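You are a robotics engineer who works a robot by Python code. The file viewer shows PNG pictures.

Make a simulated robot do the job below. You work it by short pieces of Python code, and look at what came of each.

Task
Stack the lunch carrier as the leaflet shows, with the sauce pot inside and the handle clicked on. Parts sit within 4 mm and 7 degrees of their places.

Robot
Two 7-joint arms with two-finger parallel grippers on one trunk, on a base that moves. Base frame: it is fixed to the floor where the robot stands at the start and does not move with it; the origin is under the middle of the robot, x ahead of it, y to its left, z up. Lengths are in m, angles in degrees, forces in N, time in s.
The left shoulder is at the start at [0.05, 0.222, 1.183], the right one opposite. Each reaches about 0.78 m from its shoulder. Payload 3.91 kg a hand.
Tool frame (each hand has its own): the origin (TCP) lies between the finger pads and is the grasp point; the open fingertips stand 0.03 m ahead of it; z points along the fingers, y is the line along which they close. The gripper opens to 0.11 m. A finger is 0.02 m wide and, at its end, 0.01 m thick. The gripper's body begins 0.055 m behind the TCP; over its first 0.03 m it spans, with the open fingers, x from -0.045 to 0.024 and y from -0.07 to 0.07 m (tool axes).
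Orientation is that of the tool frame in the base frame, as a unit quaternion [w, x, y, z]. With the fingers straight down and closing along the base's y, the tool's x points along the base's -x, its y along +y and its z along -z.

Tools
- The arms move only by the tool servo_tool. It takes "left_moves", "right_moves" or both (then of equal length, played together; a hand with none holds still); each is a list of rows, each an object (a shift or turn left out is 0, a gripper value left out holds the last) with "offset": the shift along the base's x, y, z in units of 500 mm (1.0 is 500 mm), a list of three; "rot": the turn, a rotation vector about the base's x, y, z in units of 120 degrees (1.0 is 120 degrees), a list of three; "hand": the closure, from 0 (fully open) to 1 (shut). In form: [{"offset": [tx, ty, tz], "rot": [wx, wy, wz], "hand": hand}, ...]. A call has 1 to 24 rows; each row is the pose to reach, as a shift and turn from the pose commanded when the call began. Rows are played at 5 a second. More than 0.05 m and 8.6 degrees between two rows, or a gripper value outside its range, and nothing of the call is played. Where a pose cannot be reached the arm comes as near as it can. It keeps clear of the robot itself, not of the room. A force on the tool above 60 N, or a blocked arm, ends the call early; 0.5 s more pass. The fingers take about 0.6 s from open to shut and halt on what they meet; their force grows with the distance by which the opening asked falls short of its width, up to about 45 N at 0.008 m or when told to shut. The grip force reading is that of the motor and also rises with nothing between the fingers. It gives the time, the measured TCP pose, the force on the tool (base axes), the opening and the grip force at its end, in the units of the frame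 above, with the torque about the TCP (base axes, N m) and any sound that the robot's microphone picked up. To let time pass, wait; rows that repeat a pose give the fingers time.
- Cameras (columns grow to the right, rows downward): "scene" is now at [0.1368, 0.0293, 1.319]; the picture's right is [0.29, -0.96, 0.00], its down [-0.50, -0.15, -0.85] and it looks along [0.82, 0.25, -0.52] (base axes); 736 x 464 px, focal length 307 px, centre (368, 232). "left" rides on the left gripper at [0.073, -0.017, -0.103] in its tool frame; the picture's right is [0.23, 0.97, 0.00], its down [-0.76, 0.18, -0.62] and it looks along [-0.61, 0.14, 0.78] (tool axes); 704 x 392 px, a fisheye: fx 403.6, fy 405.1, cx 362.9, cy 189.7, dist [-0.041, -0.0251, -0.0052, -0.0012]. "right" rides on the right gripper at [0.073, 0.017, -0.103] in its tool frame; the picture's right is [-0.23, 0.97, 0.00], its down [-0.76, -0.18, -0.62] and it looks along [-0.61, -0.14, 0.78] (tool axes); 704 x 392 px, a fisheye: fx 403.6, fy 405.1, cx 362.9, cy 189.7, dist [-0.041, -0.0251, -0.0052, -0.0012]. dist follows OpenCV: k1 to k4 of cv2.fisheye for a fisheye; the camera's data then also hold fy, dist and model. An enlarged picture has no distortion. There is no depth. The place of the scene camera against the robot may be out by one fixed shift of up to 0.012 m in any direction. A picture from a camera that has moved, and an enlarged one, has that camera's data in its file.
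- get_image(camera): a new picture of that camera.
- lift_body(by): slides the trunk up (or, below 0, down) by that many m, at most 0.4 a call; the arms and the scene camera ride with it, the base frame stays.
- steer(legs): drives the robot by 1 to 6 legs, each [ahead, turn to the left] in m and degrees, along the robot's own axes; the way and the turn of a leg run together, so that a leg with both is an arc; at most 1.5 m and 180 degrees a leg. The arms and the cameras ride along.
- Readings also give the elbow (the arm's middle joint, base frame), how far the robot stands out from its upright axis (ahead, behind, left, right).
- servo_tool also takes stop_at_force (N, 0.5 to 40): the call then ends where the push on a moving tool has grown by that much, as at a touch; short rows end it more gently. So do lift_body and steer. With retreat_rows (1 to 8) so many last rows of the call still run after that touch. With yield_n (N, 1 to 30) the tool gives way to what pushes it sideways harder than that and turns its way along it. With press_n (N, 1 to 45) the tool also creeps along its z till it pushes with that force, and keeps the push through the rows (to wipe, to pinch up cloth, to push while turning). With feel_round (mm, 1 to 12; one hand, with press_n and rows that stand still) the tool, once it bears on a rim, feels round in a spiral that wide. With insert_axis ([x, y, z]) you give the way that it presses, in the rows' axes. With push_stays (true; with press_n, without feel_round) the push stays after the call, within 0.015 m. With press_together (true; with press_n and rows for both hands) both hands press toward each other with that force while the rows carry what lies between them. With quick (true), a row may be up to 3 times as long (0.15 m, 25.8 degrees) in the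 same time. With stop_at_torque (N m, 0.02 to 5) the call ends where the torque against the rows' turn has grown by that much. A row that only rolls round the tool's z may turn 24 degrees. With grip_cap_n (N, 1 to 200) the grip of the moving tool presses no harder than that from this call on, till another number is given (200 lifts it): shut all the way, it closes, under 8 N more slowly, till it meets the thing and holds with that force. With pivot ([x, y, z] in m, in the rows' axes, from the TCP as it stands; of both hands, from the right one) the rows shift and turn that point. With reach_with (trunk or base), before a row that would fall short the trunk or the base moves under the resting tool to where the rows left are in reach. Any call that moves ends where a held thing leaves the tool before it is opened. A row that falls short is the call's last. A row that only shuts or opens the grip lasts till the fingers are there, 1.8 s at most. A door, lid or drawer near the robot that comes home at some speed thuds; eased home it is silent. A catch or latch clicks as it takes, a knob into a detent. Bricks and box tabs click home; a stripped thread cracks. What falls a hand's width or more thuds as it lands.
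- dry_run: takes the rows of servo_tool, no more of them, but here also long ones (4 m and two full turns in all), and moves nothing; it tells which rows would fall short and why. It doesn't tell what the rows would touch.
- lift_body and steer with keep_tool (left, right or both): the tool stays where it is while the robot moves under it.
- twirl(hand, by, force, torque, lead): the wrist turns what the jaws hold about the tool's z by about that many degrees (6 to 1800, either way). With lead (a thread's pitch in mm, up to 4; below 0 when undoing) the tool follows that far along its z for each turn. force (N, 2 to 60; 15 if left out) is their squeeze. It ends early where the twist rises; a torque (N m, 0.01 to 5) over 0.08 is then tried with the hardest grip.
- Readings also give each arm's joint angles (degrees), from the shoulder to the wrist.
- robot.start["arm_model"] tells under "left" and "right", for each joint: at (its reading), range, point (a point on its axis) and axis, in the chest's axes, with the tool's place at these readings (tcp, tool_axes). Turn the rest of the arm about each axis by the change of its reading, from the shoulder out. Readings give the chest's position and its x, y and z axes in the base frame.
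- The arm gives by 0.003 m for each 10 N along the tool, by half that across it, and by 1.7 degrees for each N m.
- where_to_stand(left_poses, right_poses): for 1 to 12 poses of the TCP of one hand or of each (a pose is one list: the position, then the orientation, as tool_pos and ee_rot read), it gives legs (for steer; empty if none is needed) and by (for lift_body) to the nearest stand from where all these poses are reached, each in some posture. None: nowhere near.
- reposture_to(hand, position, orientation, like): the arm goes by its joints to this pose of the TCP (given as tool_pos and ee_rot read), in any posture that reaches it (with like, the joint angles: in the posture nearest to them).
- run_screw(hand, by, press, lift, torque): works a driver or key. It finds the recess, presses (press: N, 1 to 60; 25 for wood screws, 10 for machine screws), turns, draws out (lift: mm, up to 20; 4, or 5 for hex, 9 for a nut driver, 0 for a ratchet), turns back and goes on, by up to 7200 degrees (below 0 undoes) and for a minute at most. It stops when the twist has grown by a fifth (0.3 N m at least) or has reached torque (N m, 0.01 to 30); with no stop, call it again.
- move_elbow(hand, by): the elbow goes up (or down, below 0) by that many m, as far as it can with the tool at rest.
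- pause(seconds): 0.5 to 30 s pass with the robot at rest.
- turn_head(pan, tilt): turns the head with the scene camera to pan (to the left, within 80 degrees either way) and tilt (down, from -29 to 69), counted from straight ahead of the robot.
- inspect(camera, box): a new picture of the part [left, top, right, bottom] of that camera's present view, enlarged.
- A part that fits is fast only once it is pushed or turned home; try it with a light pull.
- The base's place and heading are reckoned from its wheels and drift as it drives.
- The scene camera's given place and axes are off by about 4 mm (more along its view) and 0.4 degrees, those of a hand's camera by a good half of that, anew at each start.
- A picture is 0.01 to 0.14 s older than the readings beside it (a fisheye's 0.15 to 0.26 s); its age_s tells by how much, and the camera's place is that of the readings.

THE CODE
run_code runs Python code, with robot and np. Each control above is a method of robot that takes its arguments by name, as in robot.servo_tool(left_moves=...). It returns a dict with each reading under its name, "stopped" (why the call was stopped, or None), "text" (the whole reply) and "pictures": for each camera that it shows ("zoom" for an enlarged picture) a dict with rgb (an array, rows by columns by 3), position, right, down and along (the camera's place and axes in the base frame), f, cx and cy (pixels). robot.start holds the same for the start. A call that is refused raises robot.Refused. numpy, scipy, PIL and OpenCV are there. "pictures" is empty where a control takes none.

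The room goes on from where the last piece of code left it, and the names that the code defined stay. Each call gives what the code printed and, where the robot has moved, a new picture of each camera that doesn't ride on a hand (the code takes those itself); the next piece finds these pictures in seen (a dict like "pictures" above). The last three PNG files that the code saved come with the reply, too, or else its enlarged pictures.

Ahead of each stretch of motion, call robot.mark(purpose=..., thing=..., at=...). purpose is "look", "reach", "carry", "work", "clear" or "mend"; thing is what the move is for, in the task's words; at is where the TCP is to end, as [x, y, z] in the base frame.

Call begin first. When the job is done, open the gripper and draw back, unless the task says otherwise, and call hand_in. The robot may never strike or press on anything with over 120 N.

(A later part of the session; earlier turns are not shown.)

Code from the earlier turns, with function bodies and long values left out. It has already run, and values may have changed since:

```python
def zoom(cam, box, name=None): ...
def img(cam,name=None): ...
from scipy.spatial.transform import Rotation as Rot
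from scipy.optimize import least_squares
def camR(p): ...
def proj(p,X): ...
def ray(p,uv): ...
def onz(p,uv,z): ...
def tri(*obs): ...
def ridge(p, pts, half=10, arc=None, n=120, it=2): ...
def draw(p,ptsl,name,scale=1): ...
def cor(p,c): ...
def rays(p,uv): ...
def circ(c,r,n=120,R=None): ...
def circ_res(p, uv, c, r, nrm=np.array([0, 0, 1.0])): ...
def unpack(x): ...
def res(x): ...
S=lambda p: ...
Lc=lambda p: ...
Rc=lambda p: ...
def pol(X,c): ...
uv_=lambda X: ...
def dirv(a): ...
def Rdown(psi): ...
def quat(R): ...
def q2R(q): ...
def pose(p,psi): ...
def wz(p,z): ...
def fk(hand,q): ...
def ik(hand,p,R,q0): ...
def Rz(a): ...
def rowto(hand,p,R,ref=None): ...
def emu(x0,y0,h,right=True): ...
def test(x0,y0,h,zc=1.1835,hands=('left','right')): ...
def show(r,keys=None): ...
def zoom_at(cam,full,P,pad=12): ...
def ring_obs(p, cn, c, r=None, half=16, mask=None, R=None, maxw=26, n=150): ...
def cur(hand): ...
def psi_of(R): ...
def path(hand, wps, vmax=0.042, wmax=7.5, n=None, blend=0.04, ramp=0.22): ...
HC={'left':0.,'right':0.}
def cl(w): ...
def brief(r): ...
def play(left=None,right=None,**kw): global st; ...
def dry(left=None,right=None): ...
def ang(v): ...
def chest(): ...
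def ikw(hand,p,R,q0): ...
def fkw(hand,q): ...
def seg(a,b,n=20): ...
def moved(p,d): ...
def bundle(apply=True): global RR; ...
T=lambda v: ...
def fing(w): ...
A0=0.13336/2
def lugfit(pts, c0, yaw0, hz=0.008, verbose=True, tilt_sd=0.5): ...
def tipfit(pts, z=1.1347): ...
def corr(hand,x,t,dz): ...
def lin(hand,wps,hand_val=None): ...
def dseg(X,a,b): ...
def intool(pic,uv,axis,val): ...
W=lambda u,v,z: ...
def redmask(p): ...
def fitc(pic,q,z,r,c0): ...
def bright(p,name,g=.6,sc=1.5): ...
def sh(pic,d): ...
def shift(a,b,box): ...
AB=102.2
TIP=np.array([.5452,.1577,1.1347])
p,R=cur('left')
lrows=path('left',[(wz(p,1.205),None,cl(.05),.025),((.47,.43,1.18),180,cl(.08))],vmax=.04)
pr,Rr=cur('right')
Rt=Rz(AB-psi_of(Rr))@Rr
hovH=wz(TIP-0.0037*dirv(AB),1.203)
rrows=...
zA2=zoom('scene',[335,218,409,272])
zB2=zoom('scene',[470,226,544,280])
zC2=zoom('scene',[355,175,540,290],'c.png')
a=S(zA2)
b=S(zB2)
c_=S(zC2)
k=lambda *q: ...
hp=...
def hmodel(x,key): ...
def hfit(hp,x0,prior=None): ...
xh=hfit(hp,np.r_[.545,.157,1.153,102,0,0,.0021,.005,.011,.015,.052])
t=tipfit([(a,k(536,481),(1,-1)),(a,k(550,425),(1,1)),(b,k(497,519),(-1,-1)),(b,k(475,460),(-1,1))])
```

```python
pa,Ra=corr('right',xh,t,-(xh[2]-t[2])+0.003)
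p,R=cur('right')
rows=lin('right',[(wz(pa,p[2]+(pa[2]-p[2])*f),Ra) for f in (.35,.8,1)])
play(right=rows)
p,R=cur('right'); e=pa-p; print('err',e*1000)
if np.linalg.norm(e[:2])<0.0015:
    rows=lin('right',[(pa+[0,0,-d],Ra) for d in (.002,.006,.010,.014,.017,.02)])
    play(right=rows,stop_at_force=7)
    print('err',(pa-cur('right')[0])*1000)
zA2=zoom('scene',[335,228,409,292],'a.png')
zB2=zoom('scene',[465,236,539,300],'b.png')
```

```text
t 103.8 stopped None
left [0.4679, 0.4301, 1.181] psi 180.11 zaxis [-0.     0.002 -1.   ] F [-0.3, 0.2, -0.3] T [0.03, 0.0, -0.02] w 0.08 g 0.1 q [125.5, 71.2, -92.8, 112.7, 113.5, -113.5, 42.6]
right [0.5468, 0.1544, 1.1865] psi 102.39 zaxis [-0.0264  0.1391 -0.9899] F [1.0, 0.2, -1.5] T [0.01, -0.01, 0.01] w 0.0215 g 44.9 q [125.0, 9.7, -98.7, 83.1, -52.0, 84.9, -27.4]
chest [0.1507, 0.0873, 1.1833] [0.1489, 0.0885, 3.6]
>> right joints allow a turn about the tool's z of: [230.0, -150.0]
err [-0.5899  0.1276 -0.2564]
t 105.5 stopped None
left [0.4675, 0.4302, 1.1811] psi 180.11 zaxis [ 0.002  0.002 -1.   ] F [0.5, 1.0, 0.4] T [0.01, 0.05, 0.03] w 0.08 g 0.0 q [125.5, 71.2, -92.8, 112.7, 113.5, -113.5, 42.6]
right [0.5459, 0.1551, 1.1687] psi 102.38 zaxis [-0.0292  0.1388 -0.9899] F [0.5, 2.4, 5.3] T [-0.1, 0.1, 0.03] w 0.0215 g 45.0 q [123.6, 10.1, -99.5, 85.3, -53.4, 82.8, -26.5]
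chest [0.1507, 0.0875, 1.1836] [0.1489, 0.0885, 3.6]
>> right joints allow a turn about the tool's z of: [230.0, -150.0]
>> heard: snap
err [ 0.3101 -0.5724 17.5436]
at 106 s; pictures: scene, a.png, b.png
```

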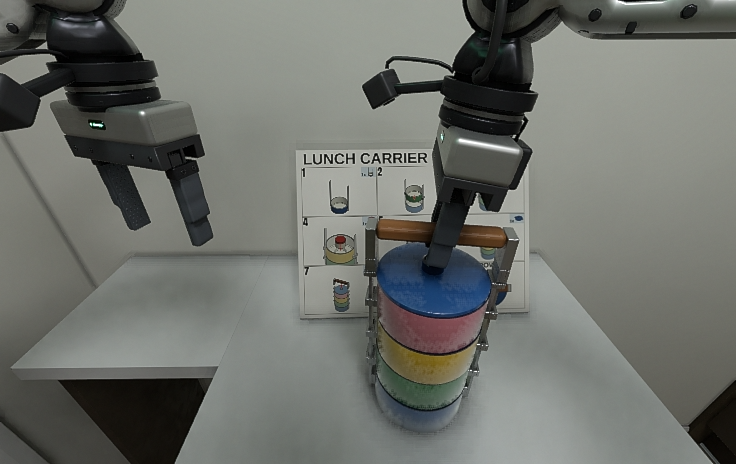

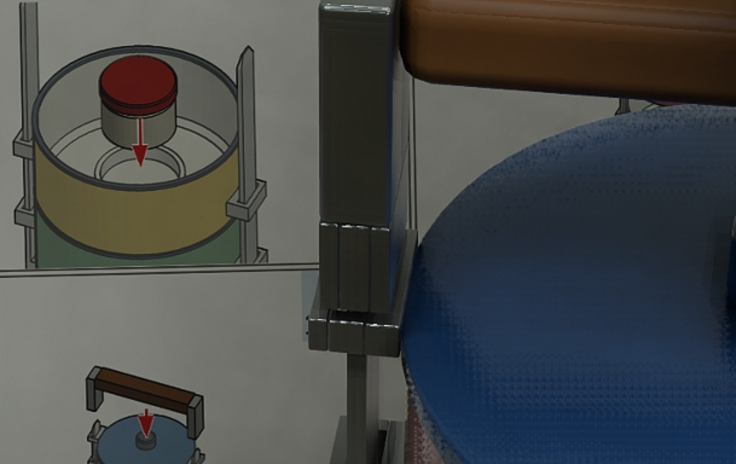

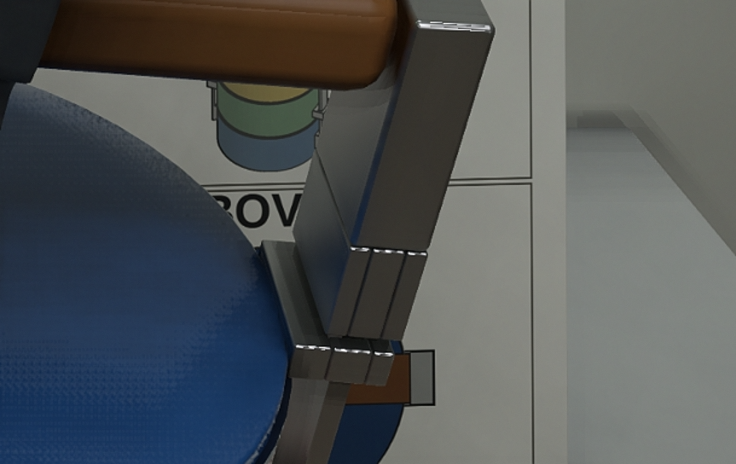

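```python
a=S(zA2);b=S(zB2)
hp=[(a,(321,308),(1,'o',-1,0)),(a,(340,310),(1,'so',-1,0)),(a,(370,312),(1,'si',-1,0)),(a,(390,313),(1,'i',-1,0)),
    (a,(320,222),(1,'o',-1,1)),(a,(340,224),(1,'so',-1,1)),(a,(370,226),(1,'si',-1,1)),(a,(390,227),(1,'i',-1,1)),(a,(319,5),(1,'o',-1,2)),(a,(393,10),(1,'i',-1,2)),
    (b,(401,341),(-1,'o',-1,0)),(b,(380,339),(-1,'so',-1,0)),(b,(348,337),(-1,'si',-1,0)),(b,(328,335),(-1,'i',-1,0)),(b,(292,240),(-1,'i',1,0)),
    (b,(428,252),(-1,'o',-1,1)),(b,(406,251),(-1,'so',-1,1)),(b,(373,249),(-1,'si',-1,1)),(b,(351,247),(-1,'i',-1,1)),(b,(315,146),(-1,'i',1,1)),(b,(496,28),(-1,'o',-1,2)),(b,(417,24),(-1,'i',-1,2))]
x2=hfit(hp,np.r_[.545,.157,1.12,102,0,0,xh[6:]],prior=xh[6:])
print('socket roof z',x2[2]+x2[9],'tips z',t[2])
pts=[(a,(309,319),(1,'o','n',1)),(a,(329,321),(1,'so','n',1)),(a,(365,323),(1,'si','n',1)),(a,(309,348),(1,'o','n',0)),(a,(329,351),(1,'so','n',0)),(a,(365,354),(1,'si','n',0)),
(b,(394,352),(-1,'o','n',1)),(b,(373,351),(-1,'so','n',1)),(b,(334,348),(-1,'si','n',1)),(b,(385,385),(-1,'o','n',0)),(b,(364,383),(-1,'so','n',0)),(b,(326,380),(-1,'si','n',0))]
x=lugfit(pts,[.545,.156,1.113],AB,hz=.0057,tilt_sd=.1)
```

```text
[0.5448 0.1572 1.12  ] yaw 102.57702593010242 tilt [-0.0051  0.8555] dims [ 2.1707  4.9992 11.4732 15.4317 51.1634] rms 1.183512779373611 [0.0001 0.     0.0001 0.1139 0.0014 0.0026]
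socket roof z 1.1353821182868846 tips z 1.1345388579774163
slot-bottom centre [0.5448 0.1583 1.1124] yaw 102.35 tilt [0.0049 0.0054] dims [ 2.6234  2.8753 12.      9.2     5.7731] rms 0.61 sd [0.0004 0.0001 0.0002 0.1308]
at 106 s; pictures: none, as the robot has not moved
```

```python
robot.mark(purpose='work',thing='handle',at=[.5459,.1551,1.168])
up=lambda dz:{'offset':[0,0,dz/.5]}
play(right=[up(-.0015),up(-.003),up(-.003)])
play(right=[up(.003),up(.006),up(.008),up(.008),up(.008)])
zA3=zoom('scene',[335,228,409,292],'a.png')
zB3=zoom('scene',[465,236,539,300],'b.png')
```

```text
t 106.2 stopped None
left [0.469, 0.4301, 1.1809] psi 180.11 zaxis [ 0.002  0.002 -1.   ] F [-0.5, 0.1, 0.5] T [0.02, -0.01, -0.01] w 0.08 g 0.0 q [125.4, 71.1, -92.8, 112.8, 113.5, -113.4, 42.8]
right [0.5459, 0.1552, 1.1687] psi 102.38 zaxis [-0.0292  0.1388 -0.9899] F [1.2, -0.1, 8.3] T [-0.18, 0.12, 0.04] w 0.0215 g 44.9 q [123.5, 10.0, -99.5, 85.2, -53.4, 82.8, -26.5]
chest [0.1506, 0.0873, 1.1836] [0.1489, 0.0884, 3.6]
>> right joints allow a turn about the tool's z of: [230.0, -150.0]
t 107.3 stopped None
left [0.4692, 0.4294, 1.181] psi 180.11 zaxis [-0.     0.002 -1.   ] F [0.4, 0.4, 0.4] T [0.0, -0.02, -0.03] w 0.08 g 0.1 q [125.5, 71.1, -92.8, 112.7, 113.6, -113.5, 42.8]
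right [0.546, 0.1553, 1.1687] psi 102.38 zaxis [-0.0292  0.1388 -0.9899] F [-1.4, -0.2, -7.1] T [0.01, 0.02, 0.01] w 0.0215 g 45.5 q [123.6, 10.0, -99.4, 85.3, -53.4, 82.9, -26.4]
chest [0.1523, 0.0858, 1.1837] [0.1489, 0.0884, 3.6]
>> right joints allow a turn about the tool's z of: [230.0, -150.0]
at 107 s; pictures: scene, a.png, b.png
```

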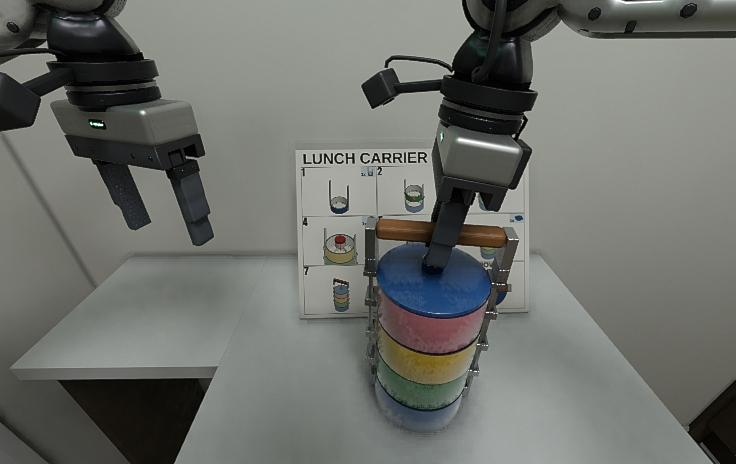

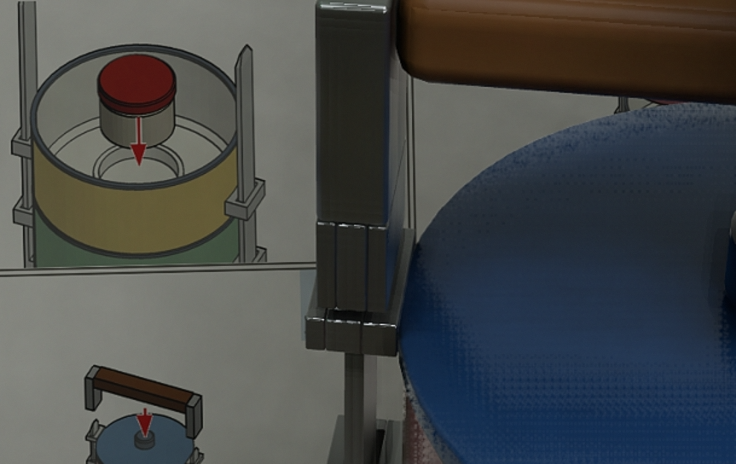

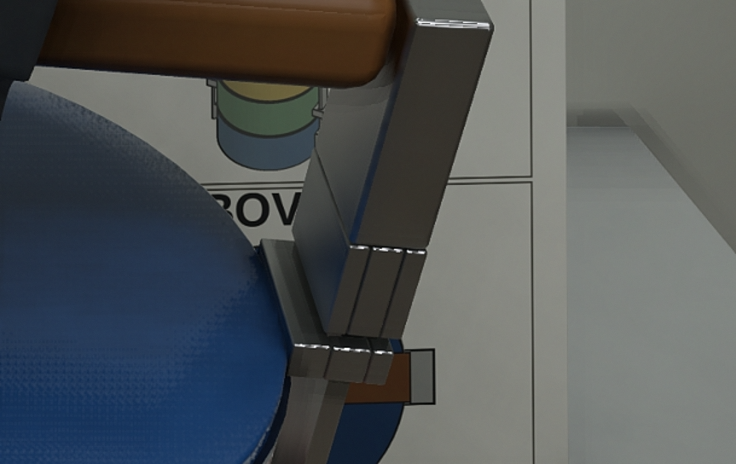

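```python
robot.mark(purpose='clear',thing='handle',at=[.49,-.10,1.22])
play(right=[dict(up(-.0025),hand=1.0),dict(up(-.0025),hand=cl(.05))])
p,R=cur('right')
rows=path('right',[(wz(p,1.235),None,cl(.06),.022),((.49,-.10,1.22),Rdown(110),0.0)],vmax=.04)
if dry(right=rows): play(right=rows)
zF=zoom('scene',[335,205,545,445],'a.png')
zT=zoom('scene',[355,210,530,330],'b.png')
zU=zoom('scene',[355,315,510,440],'c.png')
```

```text
t 108.0 stopped None
left [0.4689, 0.4293, 1.1809] psi 180.11 zaxis [-0.     0.002 -1.   ] F [0.8, -0.1, 0.3] T [0.01, -0.03, -0.01] w 0.08 g 0.0 q [125.4, 71.1, -92.8, 112.8, 113.5, -113.4, 42.8]
right [0.5464, 0.1537, 1.1688] psi 102.29 zaxis [-0.0288  0.1359 -0.9903] F [-0.1, -0.4, 0.1] T [-0.02, 0.02, -0.07] w 0.0504 g 0.1 q [123.5, 10.1, -99.4, 85.1, -53.4, 83.0, -26.6]
chest [0.152, 0.0857, 1.1839] [0.1489, 0.0885, 3.6]
>> right joints allow a turn about the tool's z of: [230.0, -150.0]
dry 11 every row is in reach
t 110.6 stopped None
left [0.4687, 0.4294, 1.181] psi 180.11 zaxis [ 0.002  0.002 -1.   ] F [-0.4, -0.1, -0.6] T [-0.01, 0.01, -0.02] w 0.08 g 0.1 q [125.5, 71.1, -92.8, 112.8, 113.5, -113.4, 42.8]
right [0.4902, -0.1003, 1.2197] psi 109.63 zaxis [-0.0028 -0.0005 -1.    ] F [0.3, -0.1, 0.0] T [0.01, 0.01, 0.01] w 0.1082 g 0.0 q [136.3, 52.5, -98.6, 112.6, -52.6, 104.9, -43.0]
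chest [0.1518, 0.0858, 1.1836] [0.1489, 0.0885, 3.6]
>> right joints allow a turn about the tool's z of: [230.0, -130.0]
at 111 s; pictures: scene, a.png, b.png, c.png
```

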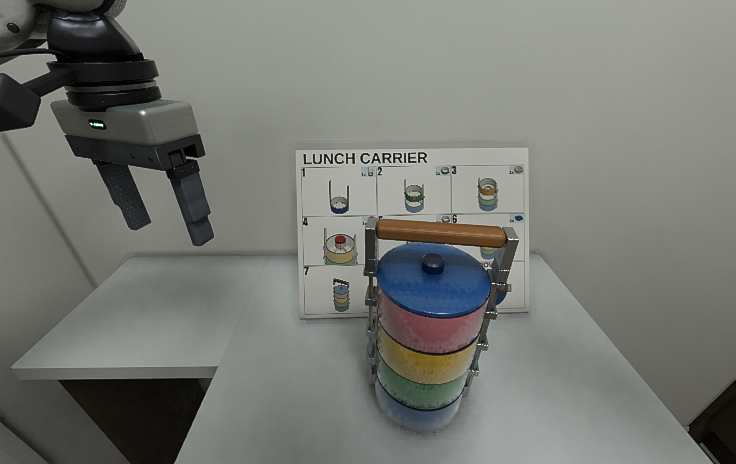

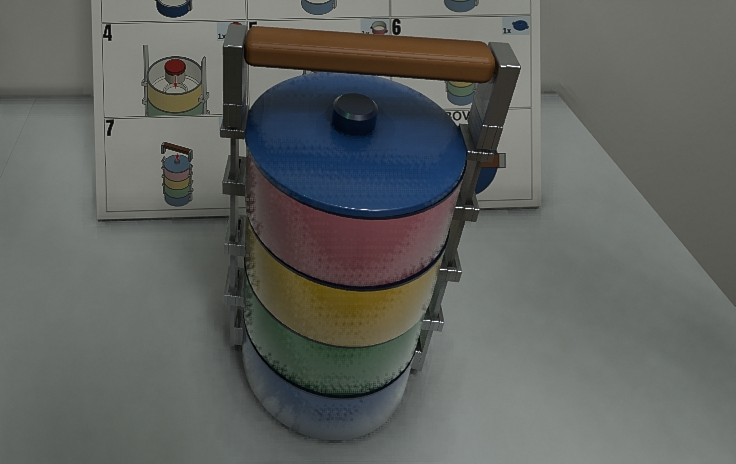

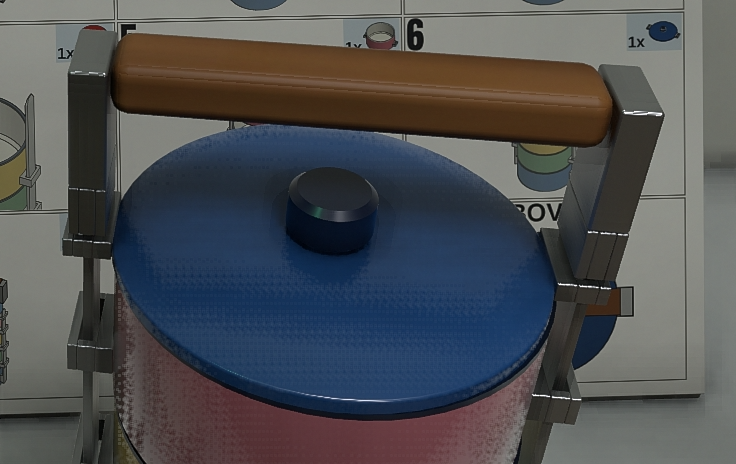

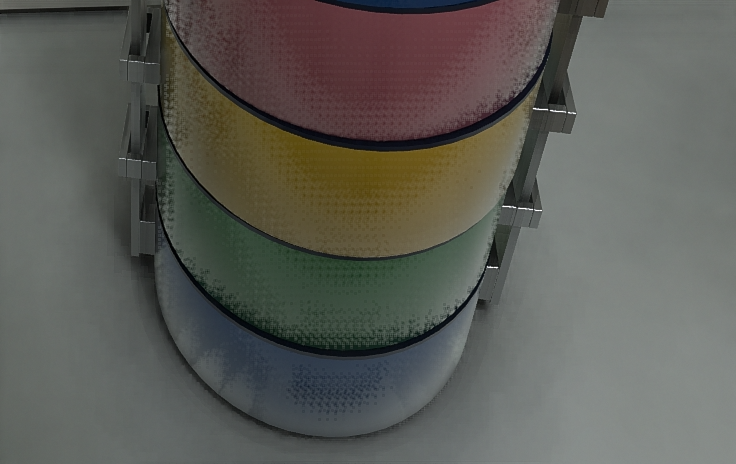

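Request:
hand_in()

```text
Handed in.
```

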